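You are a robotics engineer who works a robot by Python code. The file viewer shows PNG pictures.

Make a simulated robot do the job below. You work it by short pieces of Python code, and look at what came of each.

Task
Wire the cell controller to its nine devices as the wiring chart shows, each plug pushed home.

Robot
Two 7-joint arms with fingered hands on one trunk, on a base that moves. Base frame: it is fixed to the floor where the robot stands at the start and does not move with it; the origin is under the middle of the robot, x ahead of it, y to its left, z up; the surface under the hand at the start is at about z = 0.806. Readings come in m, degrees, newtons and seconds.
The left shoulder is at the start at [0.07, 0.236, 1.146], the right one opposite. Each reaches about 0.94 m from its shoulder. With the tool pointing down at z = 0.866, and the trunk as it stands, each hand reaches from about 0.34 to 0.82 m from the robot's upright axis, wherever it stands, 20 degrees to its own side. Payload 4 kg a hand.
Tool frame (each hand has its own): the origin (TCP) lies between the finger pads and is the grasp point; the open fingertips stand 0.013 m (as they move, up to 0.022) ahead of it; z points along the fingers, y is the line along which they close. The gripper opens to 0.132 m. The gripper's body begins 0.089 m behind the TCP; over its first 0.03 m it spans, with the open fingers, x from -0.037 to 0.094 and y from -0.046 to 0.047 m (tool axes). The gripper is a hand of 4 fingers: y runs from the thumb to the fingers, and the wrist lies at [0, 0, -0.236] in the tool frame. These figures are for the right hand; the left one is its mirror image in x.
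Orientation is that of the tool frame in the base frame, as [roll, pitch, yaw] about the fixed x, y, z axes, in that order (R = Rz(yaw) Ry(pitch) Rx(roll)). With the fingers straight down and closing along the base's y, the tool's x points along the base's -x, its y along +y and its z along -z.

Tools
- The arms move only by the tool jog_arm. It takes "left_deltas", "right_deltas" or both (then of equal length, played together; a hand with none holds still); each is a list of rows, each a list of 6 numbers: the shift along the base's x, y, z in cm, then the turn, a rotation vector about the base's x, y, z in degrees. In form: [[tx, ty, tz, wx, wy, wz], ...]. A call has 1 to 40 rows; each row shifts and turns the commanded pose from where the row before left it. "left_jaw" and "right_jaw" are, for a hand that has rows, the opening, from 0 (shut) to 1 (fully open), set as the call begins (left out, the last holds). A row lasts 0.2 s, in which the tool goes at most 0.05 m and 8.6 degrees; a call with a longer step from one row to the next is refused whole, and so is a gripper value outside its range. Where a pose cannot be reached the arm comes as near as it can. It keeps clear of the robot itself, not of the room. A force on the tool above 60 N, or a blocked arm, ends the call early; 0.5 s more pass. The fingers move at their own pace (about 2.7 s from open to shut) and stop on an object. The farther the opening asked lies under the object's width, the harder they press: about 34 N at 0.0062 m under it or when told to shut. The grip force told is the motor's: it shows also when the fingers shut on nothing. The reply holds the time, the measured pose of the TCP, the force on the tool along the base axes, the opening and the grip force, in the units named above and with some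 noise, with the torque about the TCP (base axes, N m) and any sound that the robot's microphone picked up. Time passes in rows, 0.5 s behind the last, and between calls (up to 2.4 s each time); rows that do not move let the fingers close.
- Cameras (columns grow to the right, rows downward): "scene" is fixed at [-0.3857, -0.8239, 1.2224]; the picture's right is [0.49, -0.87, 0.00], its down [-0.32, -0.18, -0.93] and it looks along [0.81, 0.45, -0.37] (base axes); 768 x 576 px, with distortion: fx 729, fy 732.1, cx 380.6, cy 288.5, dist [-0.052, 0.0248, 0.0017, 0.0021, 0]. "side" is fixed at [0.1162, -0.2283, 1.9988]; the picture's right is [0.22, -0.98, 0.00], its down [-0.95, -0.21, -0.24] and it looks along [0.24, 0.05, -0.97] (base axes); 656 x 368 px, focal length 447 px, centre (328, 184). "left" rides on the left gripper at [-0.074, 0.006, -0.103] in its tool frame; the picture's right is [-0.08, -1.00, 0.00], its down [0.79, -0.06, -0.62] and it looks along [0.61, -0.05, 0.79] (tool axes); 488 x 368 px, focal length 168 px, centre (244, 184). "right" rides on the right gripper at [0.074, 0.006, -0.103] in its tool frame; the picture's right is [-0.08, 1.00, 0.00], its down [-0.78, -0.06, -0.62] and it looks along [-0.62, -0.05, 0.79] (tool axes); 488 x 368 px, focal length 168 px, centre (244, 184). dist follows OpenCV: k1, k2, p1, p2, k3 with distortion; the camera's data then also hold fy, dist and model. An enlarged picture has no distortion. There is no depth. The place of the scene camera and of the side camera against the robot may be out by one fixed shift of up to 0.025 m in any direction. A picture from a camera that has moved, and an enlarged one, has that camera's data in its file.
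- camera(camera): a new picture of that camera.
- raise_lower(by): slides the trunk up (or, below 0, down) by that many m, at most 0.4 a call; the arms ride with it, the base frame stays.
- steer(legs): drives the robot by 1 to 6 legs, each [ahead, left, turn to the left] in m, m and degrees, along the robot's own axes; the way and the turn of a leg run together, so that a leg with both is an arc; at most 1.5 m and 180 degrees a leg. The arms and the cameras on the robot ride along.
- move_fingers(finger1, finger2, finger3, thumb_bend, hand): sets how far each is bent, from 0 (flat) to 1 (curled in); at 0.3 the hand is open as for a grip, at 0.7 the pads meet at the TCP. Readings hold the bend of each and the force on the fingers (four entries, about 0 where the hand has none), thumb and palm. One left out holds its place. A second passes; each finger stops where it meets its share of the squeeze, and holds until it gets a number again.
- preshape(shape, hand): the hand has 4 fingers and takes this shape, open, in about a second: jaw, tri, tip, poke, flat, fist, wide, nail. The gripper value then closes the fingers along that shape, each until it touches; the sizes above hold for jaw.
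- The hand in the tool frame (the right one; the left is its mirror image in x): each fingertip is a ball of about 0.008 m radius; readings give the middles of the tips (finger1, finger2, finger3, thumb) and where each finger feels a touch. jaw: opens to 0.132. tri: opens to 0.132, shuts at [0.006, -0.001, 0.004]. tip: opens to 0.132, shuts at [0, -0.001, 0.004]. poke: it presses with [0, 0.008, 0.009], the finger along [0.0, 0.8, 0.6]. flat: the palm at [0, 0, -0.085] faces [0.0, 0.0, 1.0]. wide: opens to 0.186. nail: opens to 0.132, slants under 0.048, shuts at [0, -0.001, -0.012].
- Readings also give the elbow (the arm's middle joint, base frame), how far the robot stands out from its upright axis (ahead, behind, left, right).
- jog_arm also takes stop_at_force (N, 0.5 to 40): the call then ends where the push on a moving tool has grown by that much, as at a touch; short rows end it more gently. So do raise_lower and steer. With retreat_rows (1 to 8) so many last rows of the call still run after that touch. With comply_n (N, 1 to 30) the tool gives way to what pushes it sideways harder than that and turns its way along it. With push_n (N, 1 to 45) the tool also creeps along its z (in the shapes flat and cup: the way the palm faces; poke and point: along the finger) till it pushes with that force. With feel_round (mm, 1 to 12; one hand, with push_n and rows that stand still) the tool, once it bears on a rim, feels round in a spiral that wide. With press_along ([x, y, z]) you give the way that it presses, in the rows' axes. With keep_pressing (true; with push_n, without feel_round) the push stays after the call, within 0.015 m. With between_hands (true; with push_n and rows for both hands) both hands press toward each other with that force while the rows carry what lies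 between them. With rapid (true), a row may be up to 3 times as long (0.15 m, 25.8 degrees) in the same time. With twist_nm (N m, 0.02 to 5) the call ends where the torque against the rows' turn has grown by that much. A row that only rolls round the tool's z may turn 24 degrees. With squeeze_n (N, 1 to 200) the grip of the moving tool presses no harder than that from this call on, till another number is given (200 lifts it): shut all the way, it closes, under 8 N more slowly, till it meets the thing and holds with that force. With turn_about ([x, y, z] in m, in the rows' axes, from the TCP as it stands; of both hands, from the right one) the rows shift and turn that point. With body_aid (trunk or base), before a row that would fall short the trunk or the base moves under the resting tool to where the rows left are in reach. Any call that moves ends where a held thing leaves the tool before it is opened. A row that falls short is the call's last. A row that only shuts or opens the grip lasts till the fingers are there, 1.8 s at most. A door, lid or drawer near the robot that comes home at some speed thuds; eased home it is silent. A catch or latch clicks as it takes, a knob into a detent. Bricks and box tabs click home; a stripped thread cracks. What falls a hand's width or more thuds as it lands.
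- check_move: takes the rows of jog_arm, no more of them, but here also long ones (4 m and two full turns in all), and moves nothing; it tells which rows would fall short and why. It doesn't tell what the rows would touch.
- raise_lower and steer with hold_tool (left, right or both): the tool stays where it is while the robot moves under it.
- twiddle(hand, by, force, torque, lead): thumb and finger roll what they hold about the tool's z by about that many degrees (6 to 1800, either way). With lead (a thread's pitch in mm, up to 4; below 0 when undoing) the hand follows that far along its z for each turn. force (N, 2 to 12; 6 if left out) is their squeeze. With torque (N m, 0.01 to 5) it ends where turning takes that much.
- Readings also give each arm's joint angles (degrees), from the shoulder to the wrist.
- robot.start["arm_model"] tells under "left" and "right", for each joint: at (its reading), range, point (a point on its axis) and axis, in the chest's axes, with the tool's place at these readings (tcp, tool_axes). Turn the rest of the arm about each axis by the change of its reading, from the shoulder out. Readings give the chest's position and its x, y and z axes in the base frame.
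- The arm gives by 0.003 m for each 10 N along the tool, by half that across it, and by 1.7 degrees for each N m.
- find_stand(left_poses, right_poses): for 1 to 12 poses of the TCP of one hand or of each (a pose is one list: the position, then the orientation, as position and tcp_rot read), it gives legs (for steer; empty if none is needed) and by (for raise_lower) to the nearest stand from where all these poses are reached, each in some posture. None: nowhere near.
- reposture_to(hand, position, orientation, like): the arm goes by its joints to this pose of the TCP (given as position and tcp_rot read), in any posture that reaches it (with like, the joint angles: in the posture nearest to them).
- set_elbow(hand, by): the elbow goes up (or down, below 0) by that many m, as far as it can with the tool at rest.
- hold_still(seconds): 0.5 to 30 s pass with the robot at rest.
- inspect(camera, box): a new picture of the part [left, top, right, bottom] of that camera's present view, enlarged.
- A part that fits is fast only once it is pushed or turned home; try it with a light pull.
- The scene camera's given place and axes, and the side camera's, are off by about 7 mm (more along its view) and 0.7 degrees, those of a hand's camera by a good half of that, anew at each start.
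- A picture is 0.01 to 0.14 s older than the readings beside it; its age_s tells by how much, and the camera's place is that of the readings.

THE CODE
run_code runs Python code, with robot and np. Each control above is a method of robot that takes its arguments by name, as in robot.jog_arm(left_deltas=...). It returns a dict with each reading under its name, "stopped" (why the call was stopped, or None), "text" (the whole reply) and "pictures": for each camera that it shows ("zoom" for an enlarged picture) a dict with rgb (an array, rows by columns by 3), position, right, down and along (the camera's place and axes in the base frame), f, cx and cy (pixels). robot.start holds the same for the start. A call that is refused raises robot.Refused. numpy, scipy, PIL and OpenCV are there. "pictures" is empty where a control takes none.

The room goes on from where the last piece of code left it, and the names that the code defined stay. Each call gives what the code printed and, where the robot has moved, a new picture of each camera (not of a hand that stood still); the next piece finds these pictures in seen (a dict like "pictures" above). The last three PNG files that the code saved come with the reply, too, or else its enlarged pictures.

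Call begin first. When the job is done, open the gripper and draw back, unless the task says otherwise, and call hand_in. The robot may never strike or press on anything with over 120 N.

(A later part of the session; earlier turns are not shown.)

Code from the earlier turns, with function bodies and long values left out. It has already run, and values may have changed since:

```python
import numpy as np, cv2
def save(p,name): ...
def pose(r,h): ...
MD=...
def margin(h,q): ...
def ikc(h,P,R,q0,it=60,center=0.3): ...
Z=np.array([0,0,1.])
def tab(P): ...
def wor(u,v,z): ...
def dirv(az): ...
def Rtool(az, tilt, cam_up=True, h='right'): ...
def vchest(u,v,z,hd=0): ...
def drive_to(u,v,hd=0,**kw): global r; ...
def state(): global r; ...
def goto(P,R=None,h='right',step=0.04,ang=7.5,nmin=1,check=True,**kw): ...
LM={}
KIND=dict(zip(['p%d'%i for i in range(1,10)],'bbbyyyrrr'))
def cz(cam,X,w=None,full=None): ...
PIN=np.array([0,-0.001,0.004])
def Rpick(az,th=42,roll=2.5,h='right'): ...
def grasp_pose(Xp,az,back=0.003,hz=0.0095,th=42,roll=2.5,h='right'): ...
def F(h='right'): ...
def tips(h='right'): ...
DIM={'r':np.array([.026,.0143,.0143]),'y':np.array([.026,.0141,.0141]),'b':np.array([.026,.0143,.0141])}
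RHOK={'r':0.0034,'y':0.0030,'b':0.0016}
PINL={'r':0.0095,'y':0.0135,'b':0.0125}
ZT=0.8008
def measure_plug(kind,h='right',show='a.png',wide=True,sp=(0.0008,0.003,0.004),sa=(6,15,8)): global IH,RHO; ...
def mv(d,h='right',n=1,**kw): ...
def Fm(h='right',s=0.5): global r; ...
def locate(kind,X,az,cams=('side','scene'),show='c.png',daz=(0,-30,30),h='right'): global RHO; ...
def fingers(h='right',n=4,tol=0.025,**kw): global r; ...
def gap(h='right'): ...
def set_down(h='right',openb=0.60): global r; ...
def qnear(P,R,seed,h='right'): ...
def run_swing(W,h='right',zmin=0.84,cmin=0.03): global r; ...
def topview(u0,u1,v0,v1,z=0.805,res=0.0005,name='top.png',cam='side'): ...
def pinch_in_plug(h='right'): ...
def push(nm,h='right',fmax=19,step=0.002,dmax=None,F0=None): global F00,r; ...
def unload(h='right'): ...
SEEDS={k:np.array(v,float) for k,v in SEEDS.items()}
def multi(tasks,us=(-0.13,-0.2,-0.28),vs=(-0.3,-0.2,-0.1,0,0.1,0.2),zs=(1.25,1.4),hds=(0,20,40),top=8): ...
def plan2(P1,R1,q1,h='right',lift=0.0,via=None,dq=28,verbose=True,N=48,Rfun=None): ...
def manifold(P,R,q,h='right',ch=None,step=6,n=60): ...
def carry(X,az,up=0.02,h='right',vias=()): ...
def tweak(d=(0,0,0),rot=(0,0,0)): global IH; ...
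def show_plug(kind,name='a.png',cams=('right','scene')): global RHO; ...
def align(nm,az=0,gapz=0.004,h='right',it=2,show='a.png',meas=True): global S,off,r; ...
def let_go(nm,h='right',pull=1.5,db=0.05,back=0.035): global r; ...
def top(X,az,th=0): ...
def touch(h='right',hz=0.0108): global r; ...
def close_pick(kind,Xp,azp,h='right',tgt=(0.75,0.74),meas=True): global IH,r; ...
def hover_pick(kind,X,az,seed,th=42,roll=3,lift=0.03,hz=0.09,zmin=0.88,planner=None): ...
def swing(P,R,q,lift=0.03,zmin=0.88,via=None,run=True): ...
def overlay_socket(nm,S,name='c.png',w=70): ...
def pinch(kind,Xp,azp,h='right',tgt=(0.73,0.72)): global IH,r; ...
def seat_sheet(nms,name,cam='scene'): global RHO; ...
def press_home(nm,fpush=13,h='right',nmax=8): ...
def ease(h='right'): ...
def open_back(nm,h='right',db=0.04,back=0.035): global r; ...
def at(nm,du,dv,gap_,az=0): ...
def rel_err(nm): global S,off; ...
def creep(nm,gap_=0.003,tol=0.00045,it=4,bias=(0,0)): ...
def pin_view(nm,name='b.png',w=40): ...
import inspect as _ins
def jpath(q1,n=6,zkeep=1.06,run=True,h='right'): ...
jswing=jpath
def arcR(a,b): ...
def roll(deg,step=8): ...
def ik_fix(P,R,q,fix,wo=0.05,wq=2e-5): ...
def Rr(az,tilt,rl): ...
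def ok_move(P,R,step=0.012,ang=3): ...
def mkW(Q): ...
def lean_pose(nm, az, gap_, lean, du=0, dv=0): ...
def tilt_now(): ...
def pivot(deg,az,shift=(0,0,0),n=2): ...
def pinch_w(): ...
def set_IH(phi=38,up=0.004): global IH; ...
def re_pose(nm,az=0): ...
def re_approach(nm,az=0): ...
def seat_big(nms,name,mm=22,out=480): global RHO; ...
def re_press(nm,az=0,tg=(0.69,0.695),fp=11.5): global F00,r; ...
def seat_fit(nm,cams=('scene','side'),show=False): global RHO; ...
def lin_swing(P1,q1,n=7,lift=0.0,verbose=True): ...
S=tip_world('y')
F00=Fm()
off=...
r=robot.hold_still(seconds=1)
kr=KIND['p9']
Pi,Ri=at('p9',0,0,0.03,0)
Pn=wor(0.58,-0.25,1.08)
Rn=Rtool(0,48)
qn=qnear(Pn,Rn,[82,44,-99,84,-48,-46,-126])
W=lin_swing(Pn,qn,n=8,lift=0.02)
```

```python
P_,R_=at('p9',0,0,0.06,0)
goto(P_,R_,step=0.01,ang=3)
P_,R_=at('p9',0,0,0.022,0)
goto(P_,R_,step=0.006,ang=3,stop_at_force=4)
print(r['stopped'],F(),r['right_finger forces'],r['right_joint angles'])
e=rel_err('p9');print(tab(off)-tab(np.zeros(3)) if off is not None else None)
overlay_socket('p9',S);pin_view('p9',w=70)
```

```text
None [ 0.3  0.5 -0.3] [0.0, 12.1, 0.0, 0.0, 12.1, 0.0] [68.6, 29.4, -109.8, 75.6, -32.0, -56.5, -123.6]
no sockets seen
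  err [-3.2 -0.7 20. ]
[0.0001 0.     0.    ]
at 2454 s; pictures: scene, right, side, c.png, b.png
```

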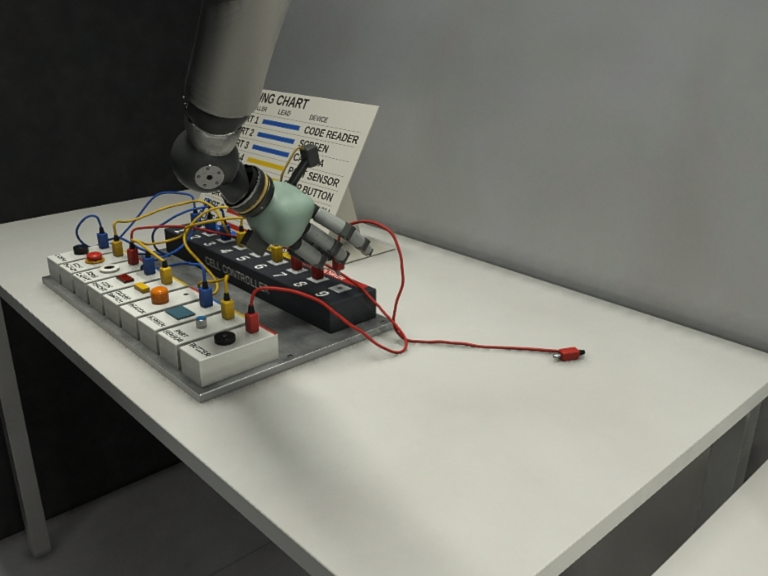

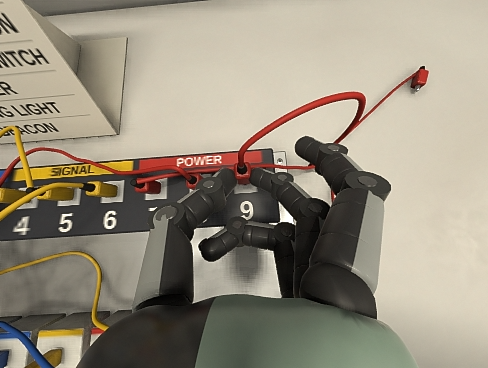

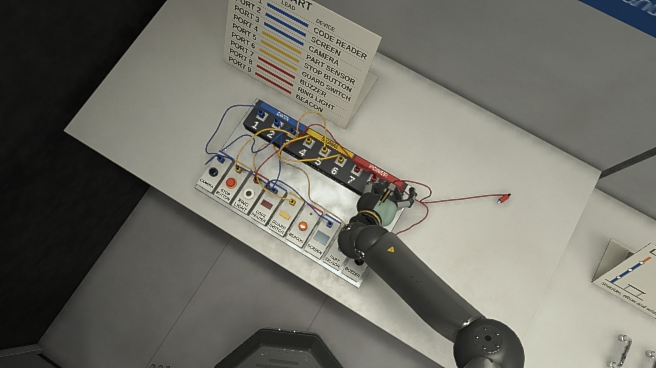

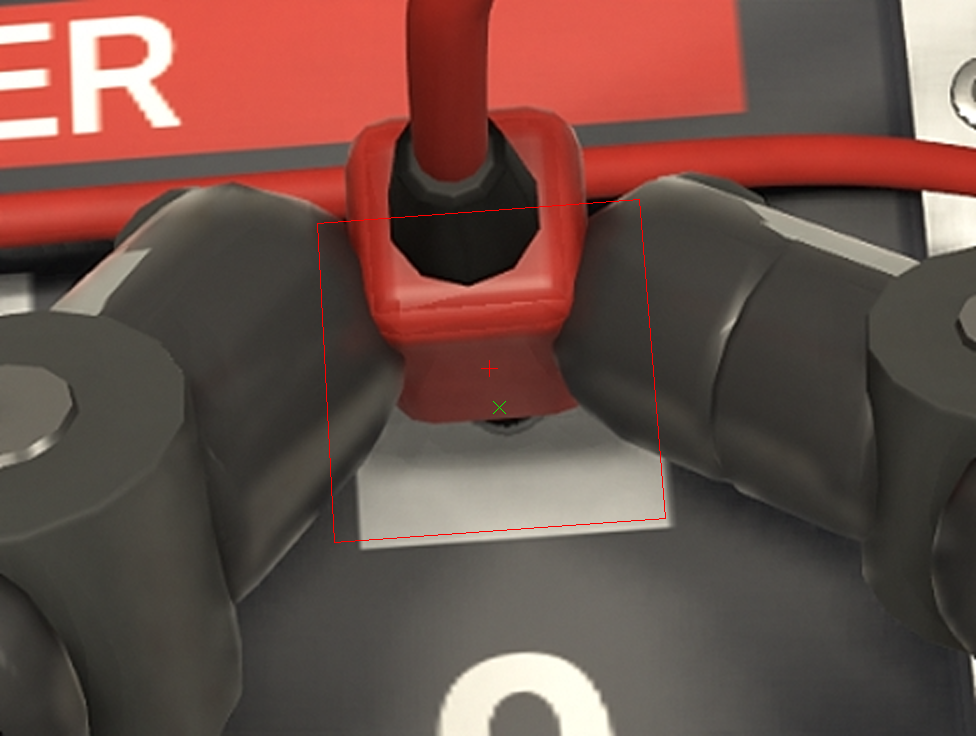

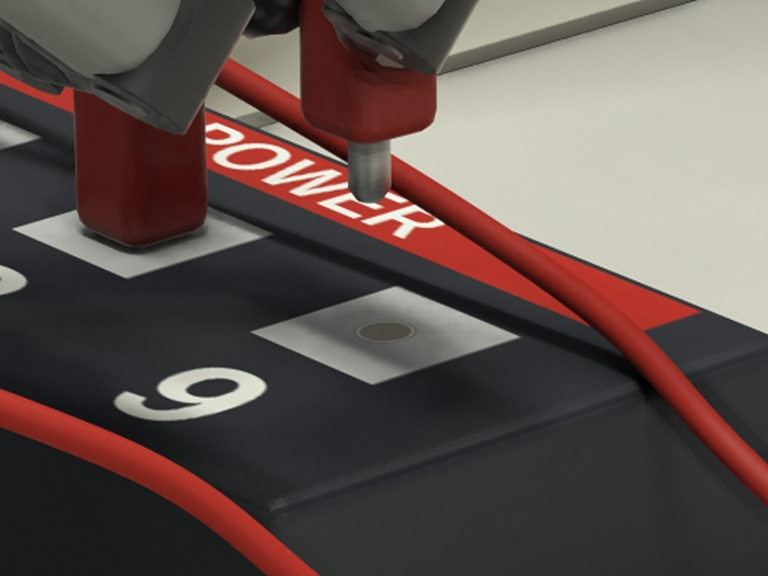

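```python
off=wor(-0.0006,-0.0012,0)-wor(0,0,0)
creep('p9',0.004)
overlay_socket('p9',S);pin_view('p9',w=50)
print(F(),r['right_finger forces'])
```

```text
no sockets seen
  err [-2.5  0.5 20.1]
no sockets seen
  err [ 0.3 -1.5  4.5]
no sockets seen
  err [-1.   1.8  3.9]
no sockets seen
  err [1.9 1.3 3.9]
[ 0.1 -0.2  0.4] [0.1, 12.0, 0.1, 0.0, 12.1, 0.0]
at 2460 s; pictures: scene, right, side, c.png, b.png
```

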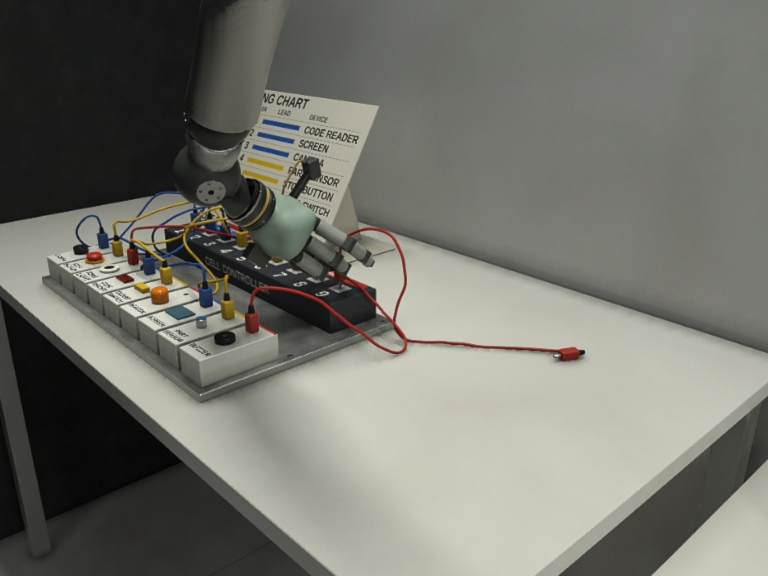

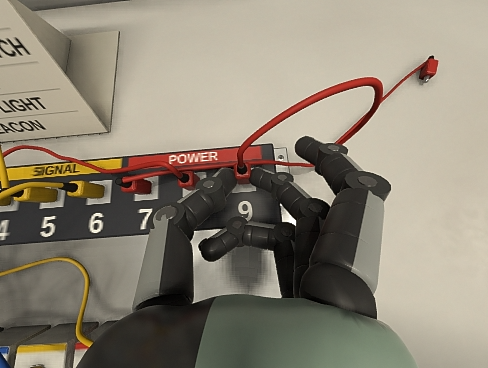

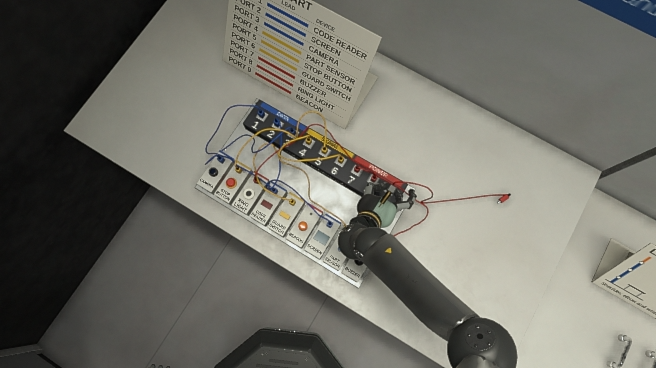

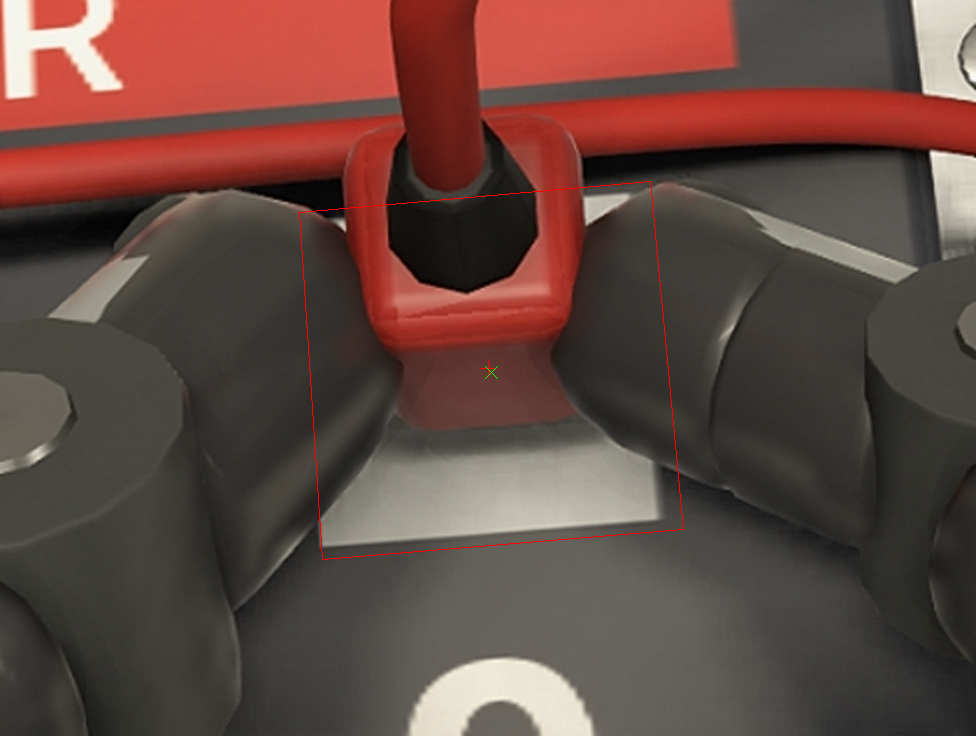

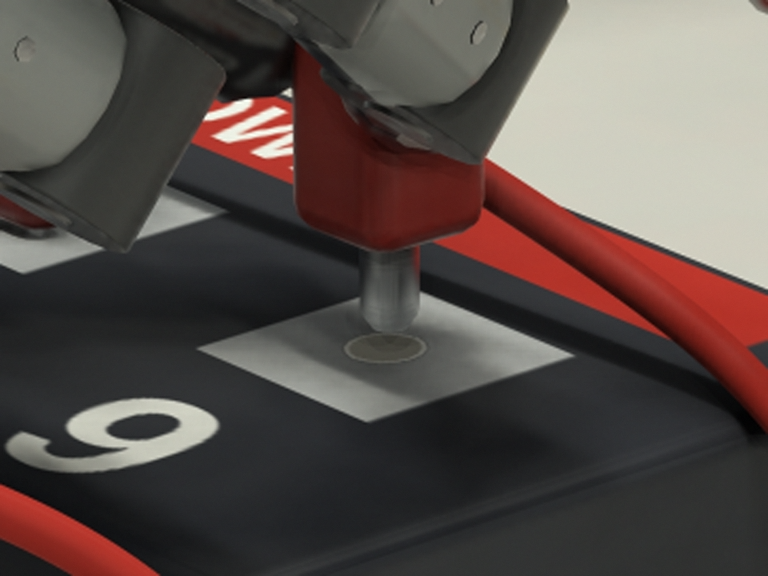

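```python
off=wor(-0.0006,-0.0007,0)-wor(0,0,0);S=LM['p9']+off
mv(wor(0,0.0005,-0.001)-wor(0,0,0))
ok=push('p9',fmax=17)
print(ok)
pin_view('p9',w=50)
```

```text
d -1.7 [-0.1  0.1  0.4] [0.0, 12.2, 0.0, 0.1, 12.1, 0.1] gap 8.0
  d 0.6 [-0.1  0.9  2.4] [0.0, 12.1, 0.0, 0.0, 13.2, 0.1] gap 8.0
  d 3.2 [-0.4  0.3  4.3] [0.1, 12.4, 0.0, 0.1, 13.2, 0.0] gap 8.0
  d 2.8 [-0.8  0.6  6.2] [0.0, 12.9, 0.0, 0.1, 13.4, 0.0] gap 8.0
  d 4.4 [-1.2  0.8  7.3] [0.0, 12.8, 0.0, 0.0, 14.2, 0.0] gap 8.5
  d 4.8 [-2.1  0.9 11. ] [0.0, 13.7, 0.0, 0.0, 14.8, 0.0] gap 8.5
  d 6.9 [-2.4  0.6 12.3] [0.0, 14.1, 0.0, 0.0, 15.3, 0.0] gap 8.5
>> heard: snap
  d 8.3 [-1.5  1.8  9.3] [0.1, 13.8, 0.1, 0.1, 15.4, 0.1] gap 8.5
SNAP
True
at 2470 s; pictures: scene, right, side, b.png
```

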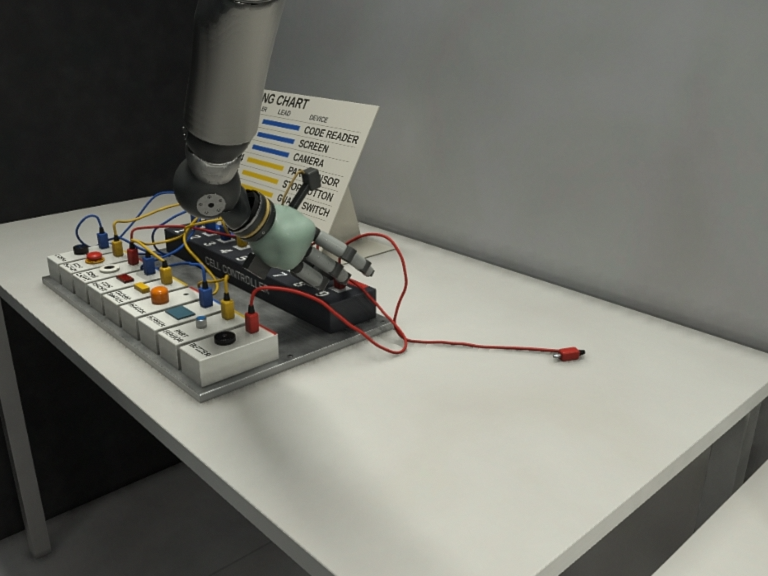

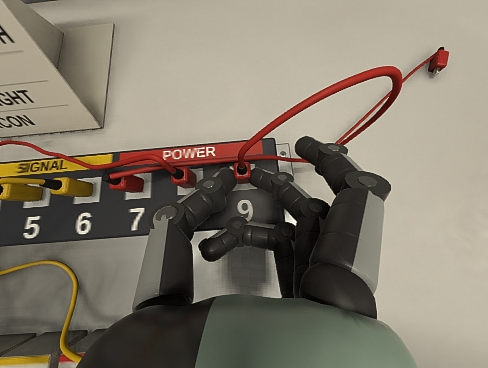

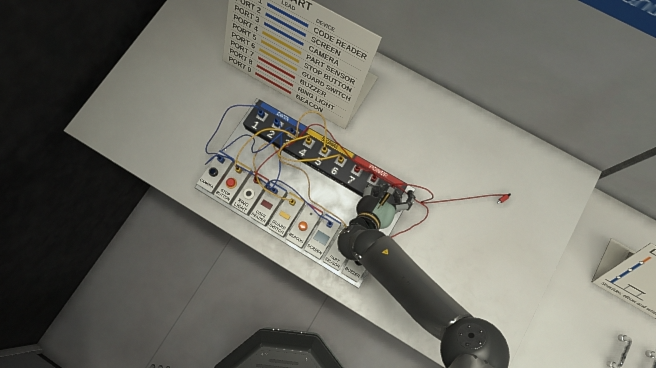

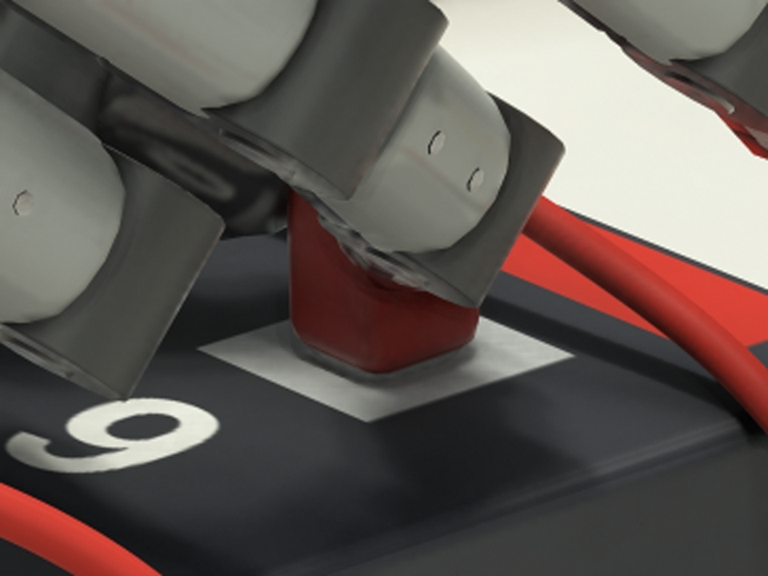

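```python
press_home('p9',12.5)
mv(0.0045*Z,n=2);print(Fm()-F00)
open_back('p9',db=0.035)
P,R=pose(r,'right')
mv(-0.04*R[:,2],n=4,stop_at_force=4);print(F(),r['stopped'])
mv(0.08*Z,n=4,stop_at_force=4);print(F(),r['stopped'])
seat_fit('p9')
z=cz('side',wor(0.64,-0.45,0.81),70);save(z['rgb'],'b.png')
```

```text
press [-1.9  1.6  9.2] z 22.1 [0.0, 13.8, 0.0, 0.0, 15.4, 0.1]
  press [-1.2  1.9 10.8] z 21.8 [0.0, 13.7, 0.0, 0.0, 15.7, 0.1]
  press [-1.2  1.6 12.5] z 20.4 [0.0, 14.0, 0.0, 0.0, 15.8, 0.0]
  press [-2.1  1.7 14.7] z 20.0 [0.0, 14.6, 0.0, 0.1, 16.4, 0.0]
[-0.9413  1.7525  7.68  ]
gap 0.0224 [0.0, 0.1, 0.1, 0.1, 0.0, 0.0] [0.45, 0.63, 1.0, 0.64]
[-0.  -0.9 -1. ] None
[0.8 0.8 0.6] None
[ 0.3 -0.7  0.6] None
p9      n2 dz 0.23 leanU -0.6 leanV -0.1 yaw -5 rms 0.17
at 2483 s; pictures: scene, right, side, b.png
```

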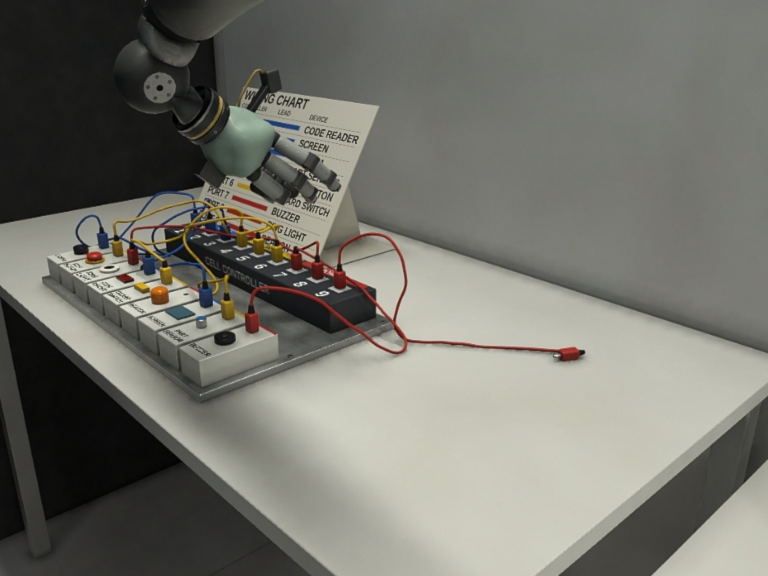

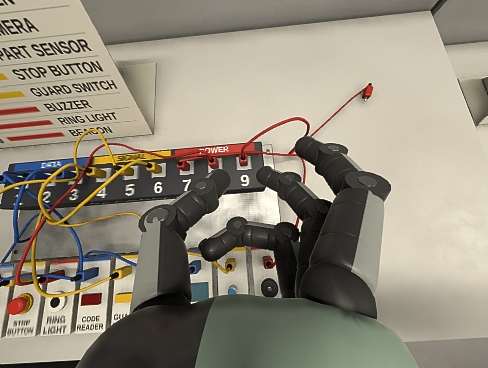

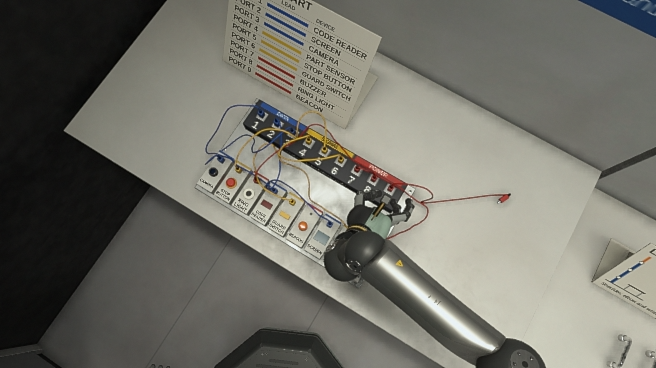

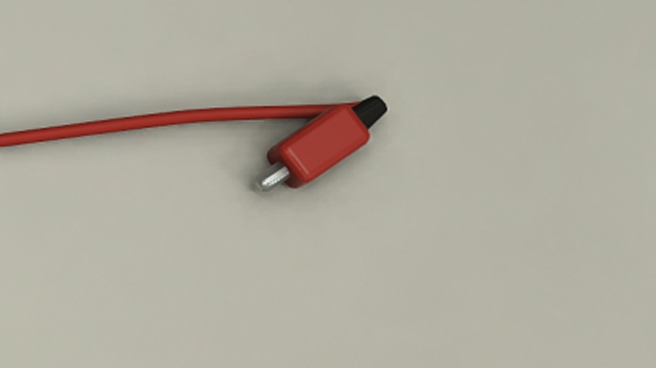

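```python
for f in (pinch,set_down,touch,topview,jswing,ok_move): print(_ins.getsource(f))
Xt,azt=locate('r',wor(0.645,-0.46,0.81),160,daz=(0,-20,20))
print(MD['right']['rg'],PIN,DIM,PINL)
topview(0.42,0.80,-0.60,-0.10,0.0006,'a.png')
```

```text
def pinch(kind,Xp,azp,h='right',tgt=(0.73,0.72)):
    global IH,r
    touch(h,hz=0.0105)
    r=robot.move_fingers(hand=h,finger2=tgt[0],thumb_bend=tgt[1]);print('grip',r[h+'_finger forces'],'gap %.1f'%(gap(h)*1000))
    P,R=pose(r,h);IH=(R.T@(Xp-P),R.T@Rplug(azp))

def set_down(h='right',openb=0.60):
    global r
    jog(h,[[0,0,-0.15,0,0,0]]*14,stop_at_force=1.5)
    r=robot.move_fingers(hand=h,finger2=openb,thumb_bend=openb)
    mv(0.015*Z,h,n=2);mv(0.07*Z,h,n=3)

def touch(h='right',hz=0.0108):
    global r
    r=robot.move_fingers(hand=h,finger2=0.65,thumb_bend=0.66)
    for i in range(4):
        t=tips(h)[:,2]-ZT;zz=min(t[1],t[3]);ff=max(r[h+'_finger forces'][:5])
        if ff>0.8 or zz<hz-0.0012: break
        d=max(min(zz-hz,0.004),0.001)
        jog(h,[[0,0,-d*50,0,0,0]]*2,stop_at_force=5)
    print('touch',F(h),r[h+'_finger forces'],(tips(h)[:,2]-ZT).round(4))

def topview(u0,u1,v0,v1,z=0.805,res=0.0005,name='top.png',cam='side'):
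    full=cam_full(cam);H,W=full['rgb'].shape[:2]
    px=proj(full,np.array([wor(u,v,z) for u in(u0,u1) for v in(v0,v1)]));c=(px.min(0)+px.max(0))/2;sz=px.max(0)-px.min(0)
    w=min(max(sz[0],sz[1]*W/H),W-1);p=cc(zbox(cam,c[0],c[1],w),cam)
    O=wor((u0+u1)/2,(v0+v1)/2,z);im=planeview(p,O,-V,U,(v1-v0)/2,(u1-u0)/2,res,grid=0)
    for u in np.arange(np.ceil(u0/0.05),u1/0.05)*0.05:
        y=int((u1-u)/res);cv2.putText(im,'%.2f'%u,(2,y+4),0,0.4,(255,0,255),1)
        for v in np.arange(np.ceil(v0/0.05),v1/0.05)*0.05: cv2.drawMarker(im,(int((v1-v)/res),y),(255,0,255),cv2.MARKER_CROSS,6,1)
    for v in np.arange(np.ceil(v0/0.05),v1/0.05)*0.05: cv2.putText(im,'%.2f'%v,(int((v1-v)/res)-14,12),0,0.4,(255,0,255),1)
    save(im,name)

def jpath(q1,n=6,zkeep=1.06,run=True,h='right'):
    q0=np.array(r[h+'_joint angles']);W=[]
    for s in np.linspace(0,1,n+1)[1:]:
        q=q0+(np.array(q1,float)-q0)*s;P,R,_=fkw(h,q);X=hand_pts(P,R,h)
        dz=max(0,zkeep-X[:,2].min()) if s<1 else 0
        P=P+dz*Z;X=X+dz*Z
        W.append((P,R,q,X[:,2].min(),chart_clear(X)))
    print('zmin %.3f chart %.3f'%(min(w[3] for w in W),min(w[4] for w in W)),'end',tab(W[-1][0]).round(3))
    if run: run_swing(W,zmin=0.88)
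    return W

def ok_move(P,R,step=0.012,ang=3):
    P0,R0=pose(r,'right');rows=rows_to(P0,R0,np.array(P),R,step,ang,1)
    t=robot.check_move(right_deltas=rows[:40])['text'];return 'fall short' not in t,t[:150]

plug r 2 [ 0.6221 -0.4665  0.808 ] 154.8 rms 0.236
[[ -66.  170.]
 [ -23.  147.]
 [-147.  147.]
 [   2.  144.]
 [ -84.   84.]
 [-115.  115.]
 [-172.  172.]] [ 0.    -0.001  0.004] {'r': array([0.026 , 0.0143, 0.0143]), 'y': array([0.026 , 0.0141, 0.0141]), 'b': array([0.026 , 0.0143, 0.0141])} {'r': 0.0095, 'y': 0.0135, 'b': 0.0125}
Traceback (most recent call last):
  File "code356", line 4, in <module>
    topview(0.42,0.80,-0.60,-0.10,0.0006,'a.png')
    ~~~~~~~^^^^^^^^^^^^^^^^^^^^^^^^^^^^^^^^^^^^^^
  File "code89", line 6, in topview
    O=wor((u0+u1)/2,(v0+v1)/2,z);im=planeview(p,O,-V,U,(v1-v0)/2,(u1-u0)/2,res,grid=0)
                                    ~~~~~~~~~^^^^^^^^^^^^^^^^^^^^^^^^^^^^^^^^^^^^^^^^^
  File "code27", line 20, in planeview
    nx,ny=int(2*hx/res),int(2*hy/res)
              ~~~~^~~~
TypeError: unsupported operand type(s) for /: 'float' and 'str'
at 2483 s; pictures: c.png
```

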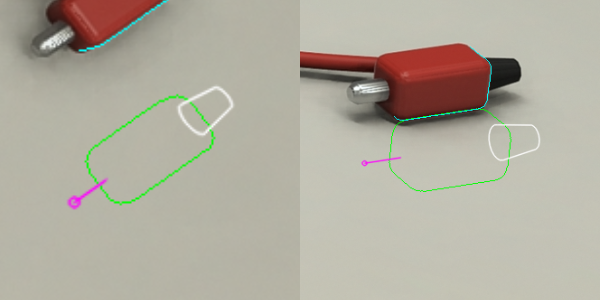

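```python
Xt,azt=locate('r',wor(0.652,-0.448,0.81),155,daz=(0,-15,15))
topview(0.42,0.80,-0.60,-0.10,res=0.0006,name='a.png')
```

```text
plug r 2 [ 0.6496 -0.4434  0.8081] 154.4 rms 0.183
at 2483 s; pictures: c.png, a.png
```

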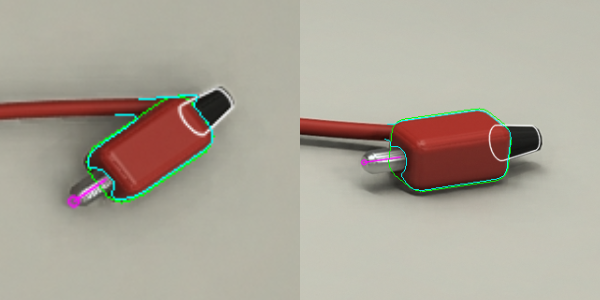

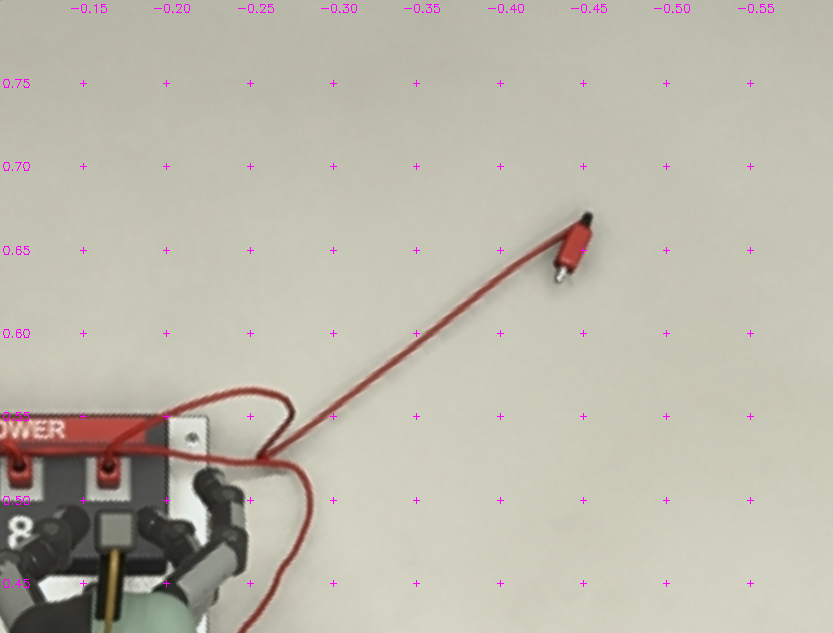

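```python
boot=Xt-0.023*dirv(azt);print(tab(boot))
def turn_pose(a,th=10):
    X=boot+0.023*dirv(a)
    return grasp_pose(X,a-180,-0.003,0.011,th,0)
tasks=[(*turn_pose(a),['p0','ins0u','p80']) for a in (154,200,245,290)]
o=multi(tasks,us=(-0.15,-0.2),vs=(-0.3,-0.2,-0.1),zs=(1.2,1.3,1.42),hds=(10,25,40))
```

```text
[ 0.6703 -0.4533  0.8081]
9 (-0.15, -0.3, 1.2, 40) [31, 21, 42, 76, -40, -106, -33] [69, 74, -76, 67, -73, -5, 12] [79, 70, -89, 53, -73, 9, -41] [87, 49, -132, 22, -68, 50, -89]
8 (-0.15, -0.3, 1.3, 40) [27, 31, 31, 57, -62, -84, -3] [53, 67, -68, 58, -62, -6, 6] [63, 62, -83, 41, -63, 12, -45] [73, 46, -139, 18, -40, 58, -66]
at 2483 s; pictures: none, as the robot has not moved
```

```python
def chain(st,th,aa=(154,180,205,230,255,285)):
    P,R=turn_pose(aa[0],th);c,C=vchest(*st);best=None
    if np.linalg.norm((P-0.236*R[:,2])-(c+C@np.array([0.07,-0.236,0])))>0.79: return None
    for sd in ([53,67,-68,58,-62,-6,50],[14,30,-40,90,-17,-63,10],[40,80,-50,70,-50,-30,40]):
        q=np.array(sd,float);Q=[];m=99
        for a in aa:
            P,R=turn_pose(a,th);q,e,_=ikc('right',C.T@(P-c),C.T@R,q,it=40)
            if e>0.002: m=-1;break
            m=min(m,margin('right',q));Q.append(q.round().astype(int))
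        if m>0 and (best is None or m>best[0]): best=(m,Q)
    return best
res=[]
for th in (0,):
  for u in (-0.14,-0.18):
    for v in (-0.33,-0.25,-0.15):
      for z in (1.25,1.33,1.42):
        for hd in (25,45,64):
            b=chain((u,v,z,hd),th)
            if b: res.append((round(b[0]),th,(u,v,z,hd),b[1]))
res.sort(key=lambda x:-x[0])
for x in res[:10]: print(x[:3],x[3][0],x[3][2],x[3][-1])
```

```text
(44, 0, (-0.14, -0.15, 1.25, 64)) [ 19 103 -94  60 -20  40  76] [ -4 102 -88  59   2  43  41] [-12  97 -84  48   9  49 -34]
(42, 0, (-0.14, -0.25, 1.25, 64)) [ 19 102 -76  69 -39  29  72] [  4 105 -72  70 -27  33  28] [ -5 102 -65  61 -26  38 -52]
(42, 0, (-0.14, -0.25, 1.33, 64)) [ 11  91 -73  59 -33  29  73] [  1  92 -67  58 -28  31  25] [  5  86 -64  44 -39  34 -67]
(34, 0, (-0.14, -0.33, 1.25, 64)) [ 14  99 -58  71 -50  21  73] [  1 102 -55  73 -40  26  27] [ -8 100 -45  64 -43  30 -57]
(33, 0, (-0.14, -0.33, 1.33, 64)) [ 21  88 -67  60 -48  19  69] [ 13  89 -63  61 -45  21  19] [ 21  84 -65  49 -51  23 -70]
(28, 0, (-0.14, -0.15, 1.33, 64)) [ -1  90 -83  49  -8  41  85] [-11  89 -78  47  -2  43  38] [ -4  82 -80  30 -10  51 -51]
(24, 0, (-0.14, -0.33, 1.42, 64)) [ 24  72 -72  38 -45  22  63] [ 22  73 -74  39 -42  24  13] [ 32  67 -95  26 -35  37 -62]
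(22, 0, (-0.18, -0.33, 1.33, 64)) [ 39  78 -79  37 -57  23  56] [ 38  79 -81  39 -54  25   6] [  49   72 -107   24  -47   41  -70]
(20, 0, (-0.14, -0.25, 1.33, 45)) [ 59  65 -86  39 -64  10  47] [ 60  66 -90  40 -63  13  -3] [  66   58 -111   25  -57   30  -82]
(18, 0, (-0.14, -0.33, 1.33, 45)) [ 63  59 -87  41 -66   6  54] [ 64  61 -92  43 -64   9   4] [  68   54 -104   28  -62   21  -79]
at 2483 s; pictures: none, as the robot has not moved
```

```python
goto(wor(0.48,-0.25,1.08),None,step=0.02)
Pn=wor(0.56,-0.38,1.08);Rn=Rpick(0,45,0,'right')
qn=qnear(Pn,Rn,[50,60,-68,80,-15,-35,5]);print(qn.round(),r['right_joint angles'])
W=lin_swing(Pn,qn,n=7,lift=0.02)
run_swing(W,zmin=0.97)
drive_to(-0.145,-0.20,62,hold_tool='right')
print(tab(r['right_position']),r['right_joint angles'],r['chest position'])
fingers(finger1=0,finger3=1.0,finger2=0.62,thumb_bend=0.63)
print(r['right_fingertips'],gap('right'))
```

```text
[ 51.  65. -57.  93. -46. -44.  26.] [69.7, 51.4, -82.5, 104.1, -65.2, -61.8, -116.5]
[ 68  55 -78 104 -63 -60 -96] [ 0.489 -0.267  1.091] z [ 0.75 -0.03 -0.66] x [ 0.58 -0.44  0.69] zmin 1.044 chart 0.294 dev 0.000
[ 66  57 -74 104 -61 -57 -76] [ 0.501 -0.286  1.098] z [ 0.75 -0.02 -0.67] x [ 0.4  -0.79  0.47] zmin 1.026 chart 0.296 dev 0.000
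[ 63  60 -71 102 -58 -55 -55] [ 0.513 -0.305  1.101] z [ 0.74 -0.02 -0.67] x [ 0.13 -0.98  0.17] zmin 1.021 chart 0.294 dev 0.000
[ 61  62 -67 101 -56 -52 -35] [ 0.524 -0.324  1.101] z [ 0.73 -0.01 -0.68] x [-0.17 -0.97 -0.16] zmin 1.021 chart 0.282 dev 0.000
[ 58  63 -64  99 -53 -50 -15] [ 0.536 -0.342  1.096] z [ 0.72 -0.01 -0.69] x [-0.44 -0.78 -0.45] zmin 1.022 chart 0.280 dev 0.000
[ 54  64 -60  96 -49 -47   6] [ 0.548 -0.361  1.089] z [ 0.71 -0.01 -0.7 ] x [-0.64 -0.43 -0.64] zmin 1.027 chart 0.281 dev 0.000
[ 51  65 -57  93 -46 -44  26] [ 0.56 -0.38  1.08] z [ 0.71  0.   -0.71] x [-0.71 -0.   -0.71] zmin 1.044 chart 0.289 dev 0.000
swung [48.8, 65.0, -54.4, 94.0, -46.7, -44.9, 25.7] [0.0, 0.0, 0.1, 0.0, 0.0, 0.0]
base [-0.1404 -0.2001  0.    ] 63.0 None
[ 0.5615 -0.371   1.0804] [25.9, 128.1, -104.4, 128.7, 17.8, -37.8, 41.4] [-0.1933, -0.1458, 1.4202]
[[0.0233, 0.1037, -0.0129], [-0.0001, 0.0211, 0.0061], [-0.0232, -0.0222, -0.044], [0.0001, -0.021, 0.0038]] 0.02616325414386323
at 2505 s; pictures: scene, right, left, side
```

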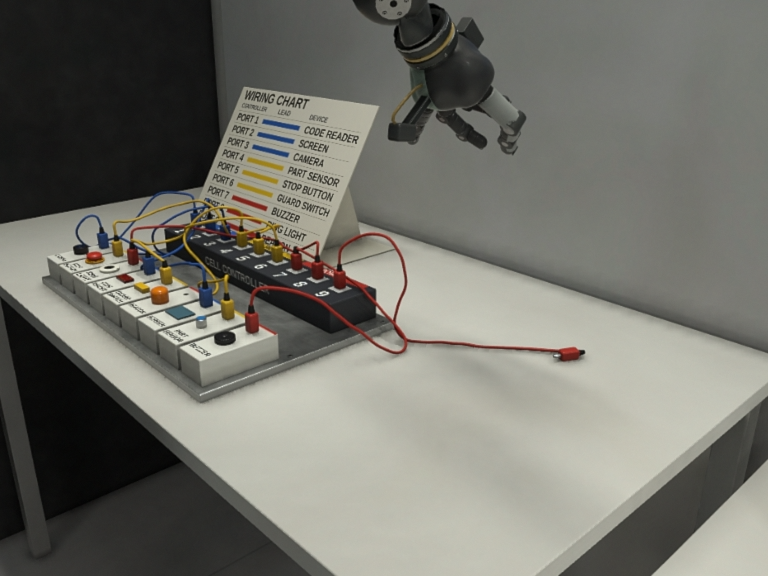

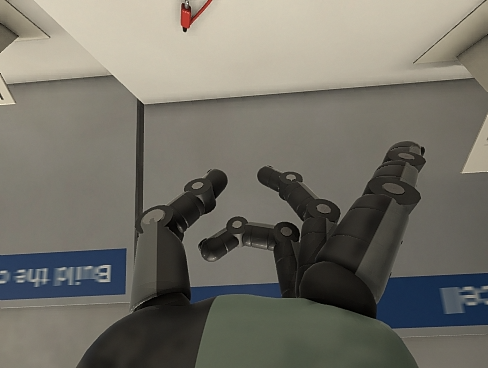

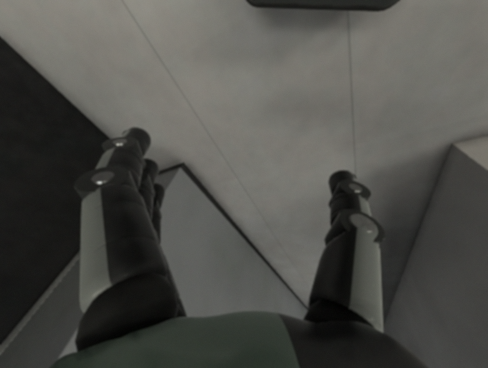

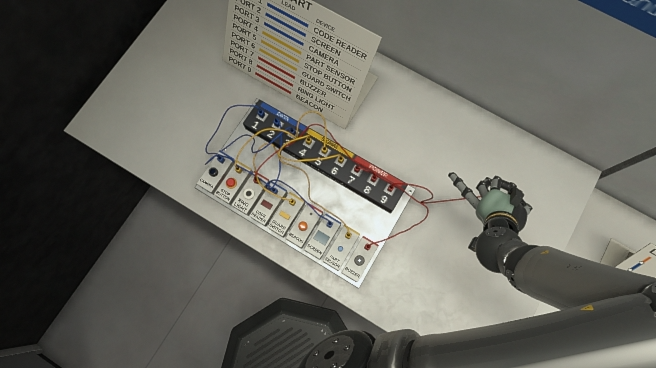

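```python
Pg,Rg=turn_pose(154,0)
Pn=Pg+0.23*Z
qn=qnear(Pn,Rg,[15,103,-84,66,-28,35,73]);print(qn.round())
W=lin_swing(Pn,qn,n=5,lift=0.0)
run_swing(W,zmin=0.97)
r=robot.raise_lower(by=-0.15,stop_at_force=5);print(r['stopped'],tab(r['right_position']),r['chest position'],r['right_joint angles'])
X1,a1=locate('r',Xt,azt,cams=('right',),daz=(0,),show='a.png');print((tab(X1)-tab(Xt))*1000)
```

```text
[ 15. 110. -76.  71. -36.  36.  72.]
[ 23 130 -99 122   7 -23  48] [ 0.579 -0.386  1.075] z [ 0.6   0.04 -0.8 ] x [-0.8  -0.06 -0.6 ] zmin 1.065 chart 0.279 dev 0.002
[ 21 128 -92 112  -4  -6  54] [ 0.597 -0.4    1.068] z [ 0.45  0.04 -0.89] x [-0.89 -0.05 -0.45] zmin 1.056 chart 0.262 dev 0.002
[ 20 124 -86 100 -15  10  60] [ 0.616 -0.415  1.061] z [ 0.27  0.02 -0.96] x [-0.96  0.03 -0.27] zmin 1.048 chart 0.230 dev 0.002
[ 18 118 -81  86 -26  24  66] [ 0.634 -0.429  1.053] z [ 0.11 -0.01 -0.99] x [-0.97  0.21 -0.11] zmin 1.040 chart 0.191 dev 0.002
[ 15 110 -76  71 -36  36  72] [ 0.653 -0.444  1.046] z [ 0. -0. -1.] x [-0.9   0.44  0.  ] zmin 1.033 chart 0.148 dev 0.002
swung [15.9, 111.3, -77.1, 71.9, -35.0, 35.7, 71.6] [0.1, 0.1, 0.0, 0.1, 0.0, 0.0]
None [ 0.6527 -0.4425  0.8968] [-0.1916, -0.1457, 1.27] [16.4, 111.1, -77.1, 71.7, -35.6, 35.5, 71.2]
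plug r 1 [ 0.6505 -0.4433  0.808 ] 154.9 rms 0.195
[ 0.9717  0.0247 -0.1328]
at 2520 s; pictures: scene, right, left, side, a.png
```

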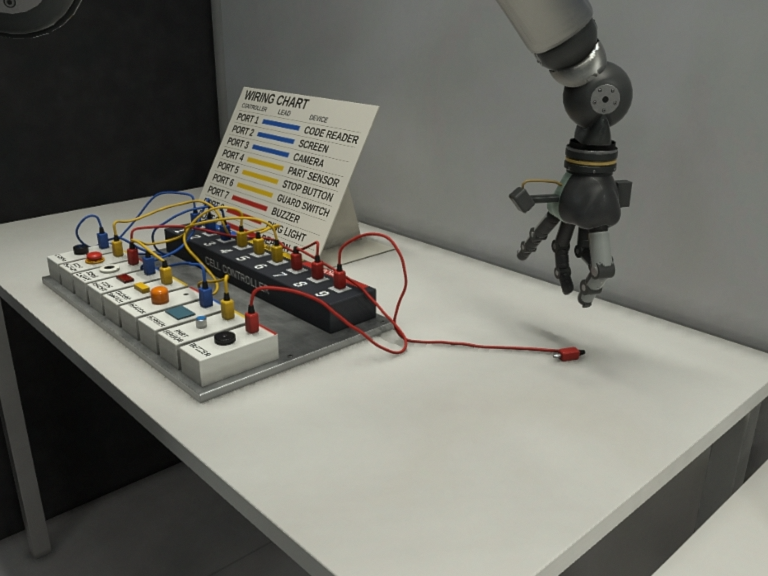

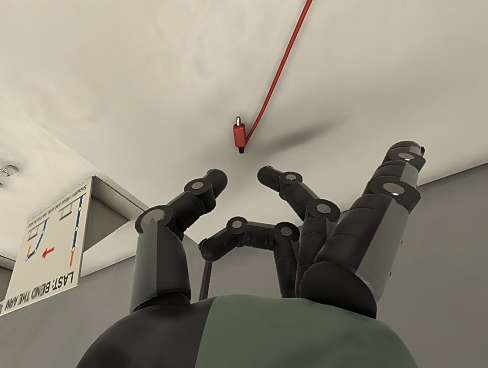

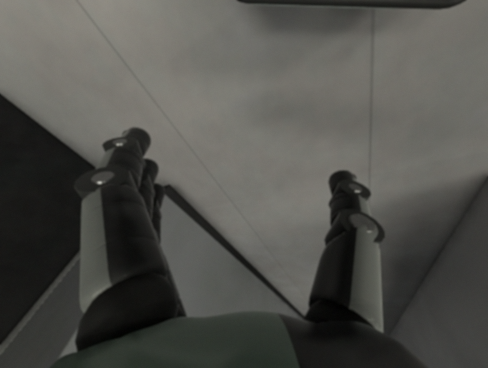

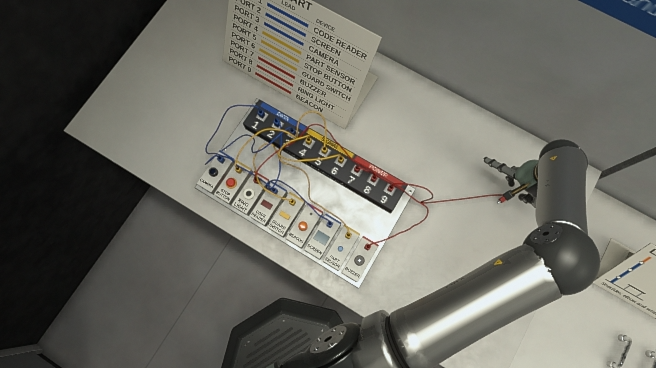

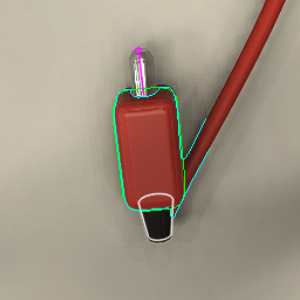

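```python
Xt=X1*0.6+Xt*0.4;azt=154.7
Pg,Rg=grasp_pose(Xt,azt-180,0.005,0.0125,0,0)
Pg=Pg-0.005*Rg[:,1]
goto(Pg+0.02*Z,Rg,step=0.015,check=False)
goto(Pg+0.004*Z,Rg,step=0.005,check=False,stop_at_force=4)
print(r['stopped'],F(),r['right_finger forces'],tips('right')[:,2]-ZT)
z=cz('right',Xt,110);save(z['rgb'],'a.png')
```

```text
None [ 0.3 -0.  -1.3] [0.0, 0.1, 0.1, 0.0, 0.0, 0.0] [0.0327 0.0139 0.0641 0.0162]
at 2523 s; pictures: scene, right, side, a.png
```

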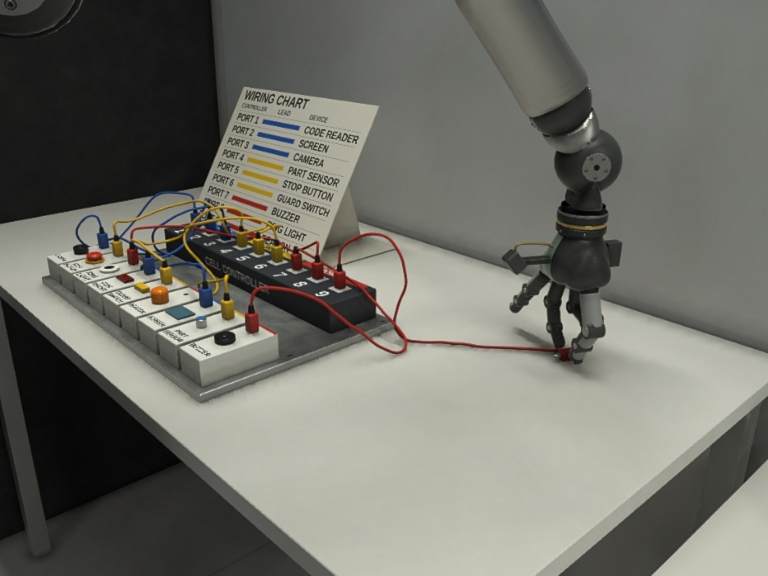

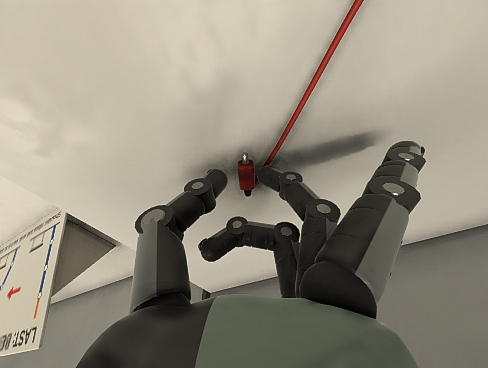

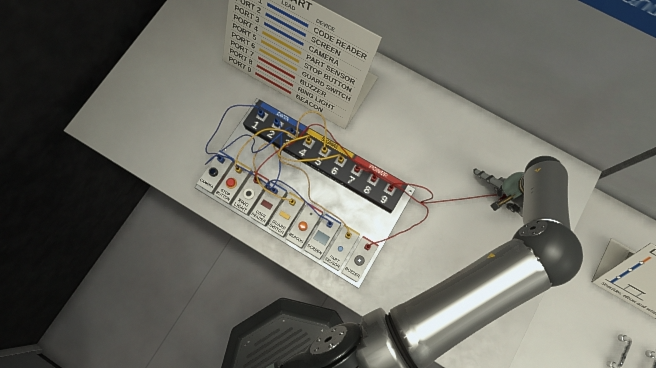

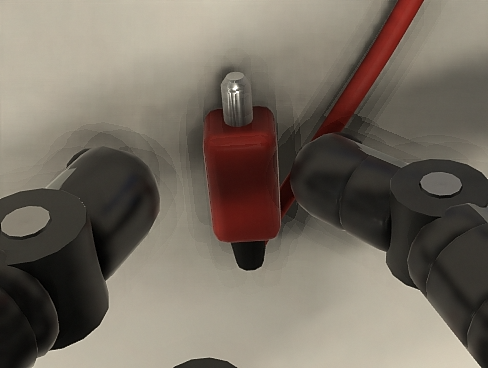

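```python
mv(-0.003*Z+0.002*Rg[:,1],n=2,stop_at_force=4);print(F(),r['right_finger forces'],tips('right')[:,2]-ZT)
pinch('r',Xt,azt)
z=cz('right',Xt,110);save(z['rgb'],'a.png')
z=cz('scene',Xt,100);save(z['rgb'],'b.png')
```

```text
[-0.2  0.5 -0.5] [0.0, 0.0, 0.1, 0.0, 0.1, 0.0] [0.032  0.0133 0.0635 0.0156]
touch [ 0.3 -0.1  6.6] [0.0, 0.1, 0.0, 0.1, 0.3, 0.0] [0.0278 0.0101 0.0588 0.0115]
grip [0.0, 21.0, 0.0, 0.0, 21.0, 0.1] gap 10.2
at 2529 s; pictures: scene, right, side, a.png, b.png
```

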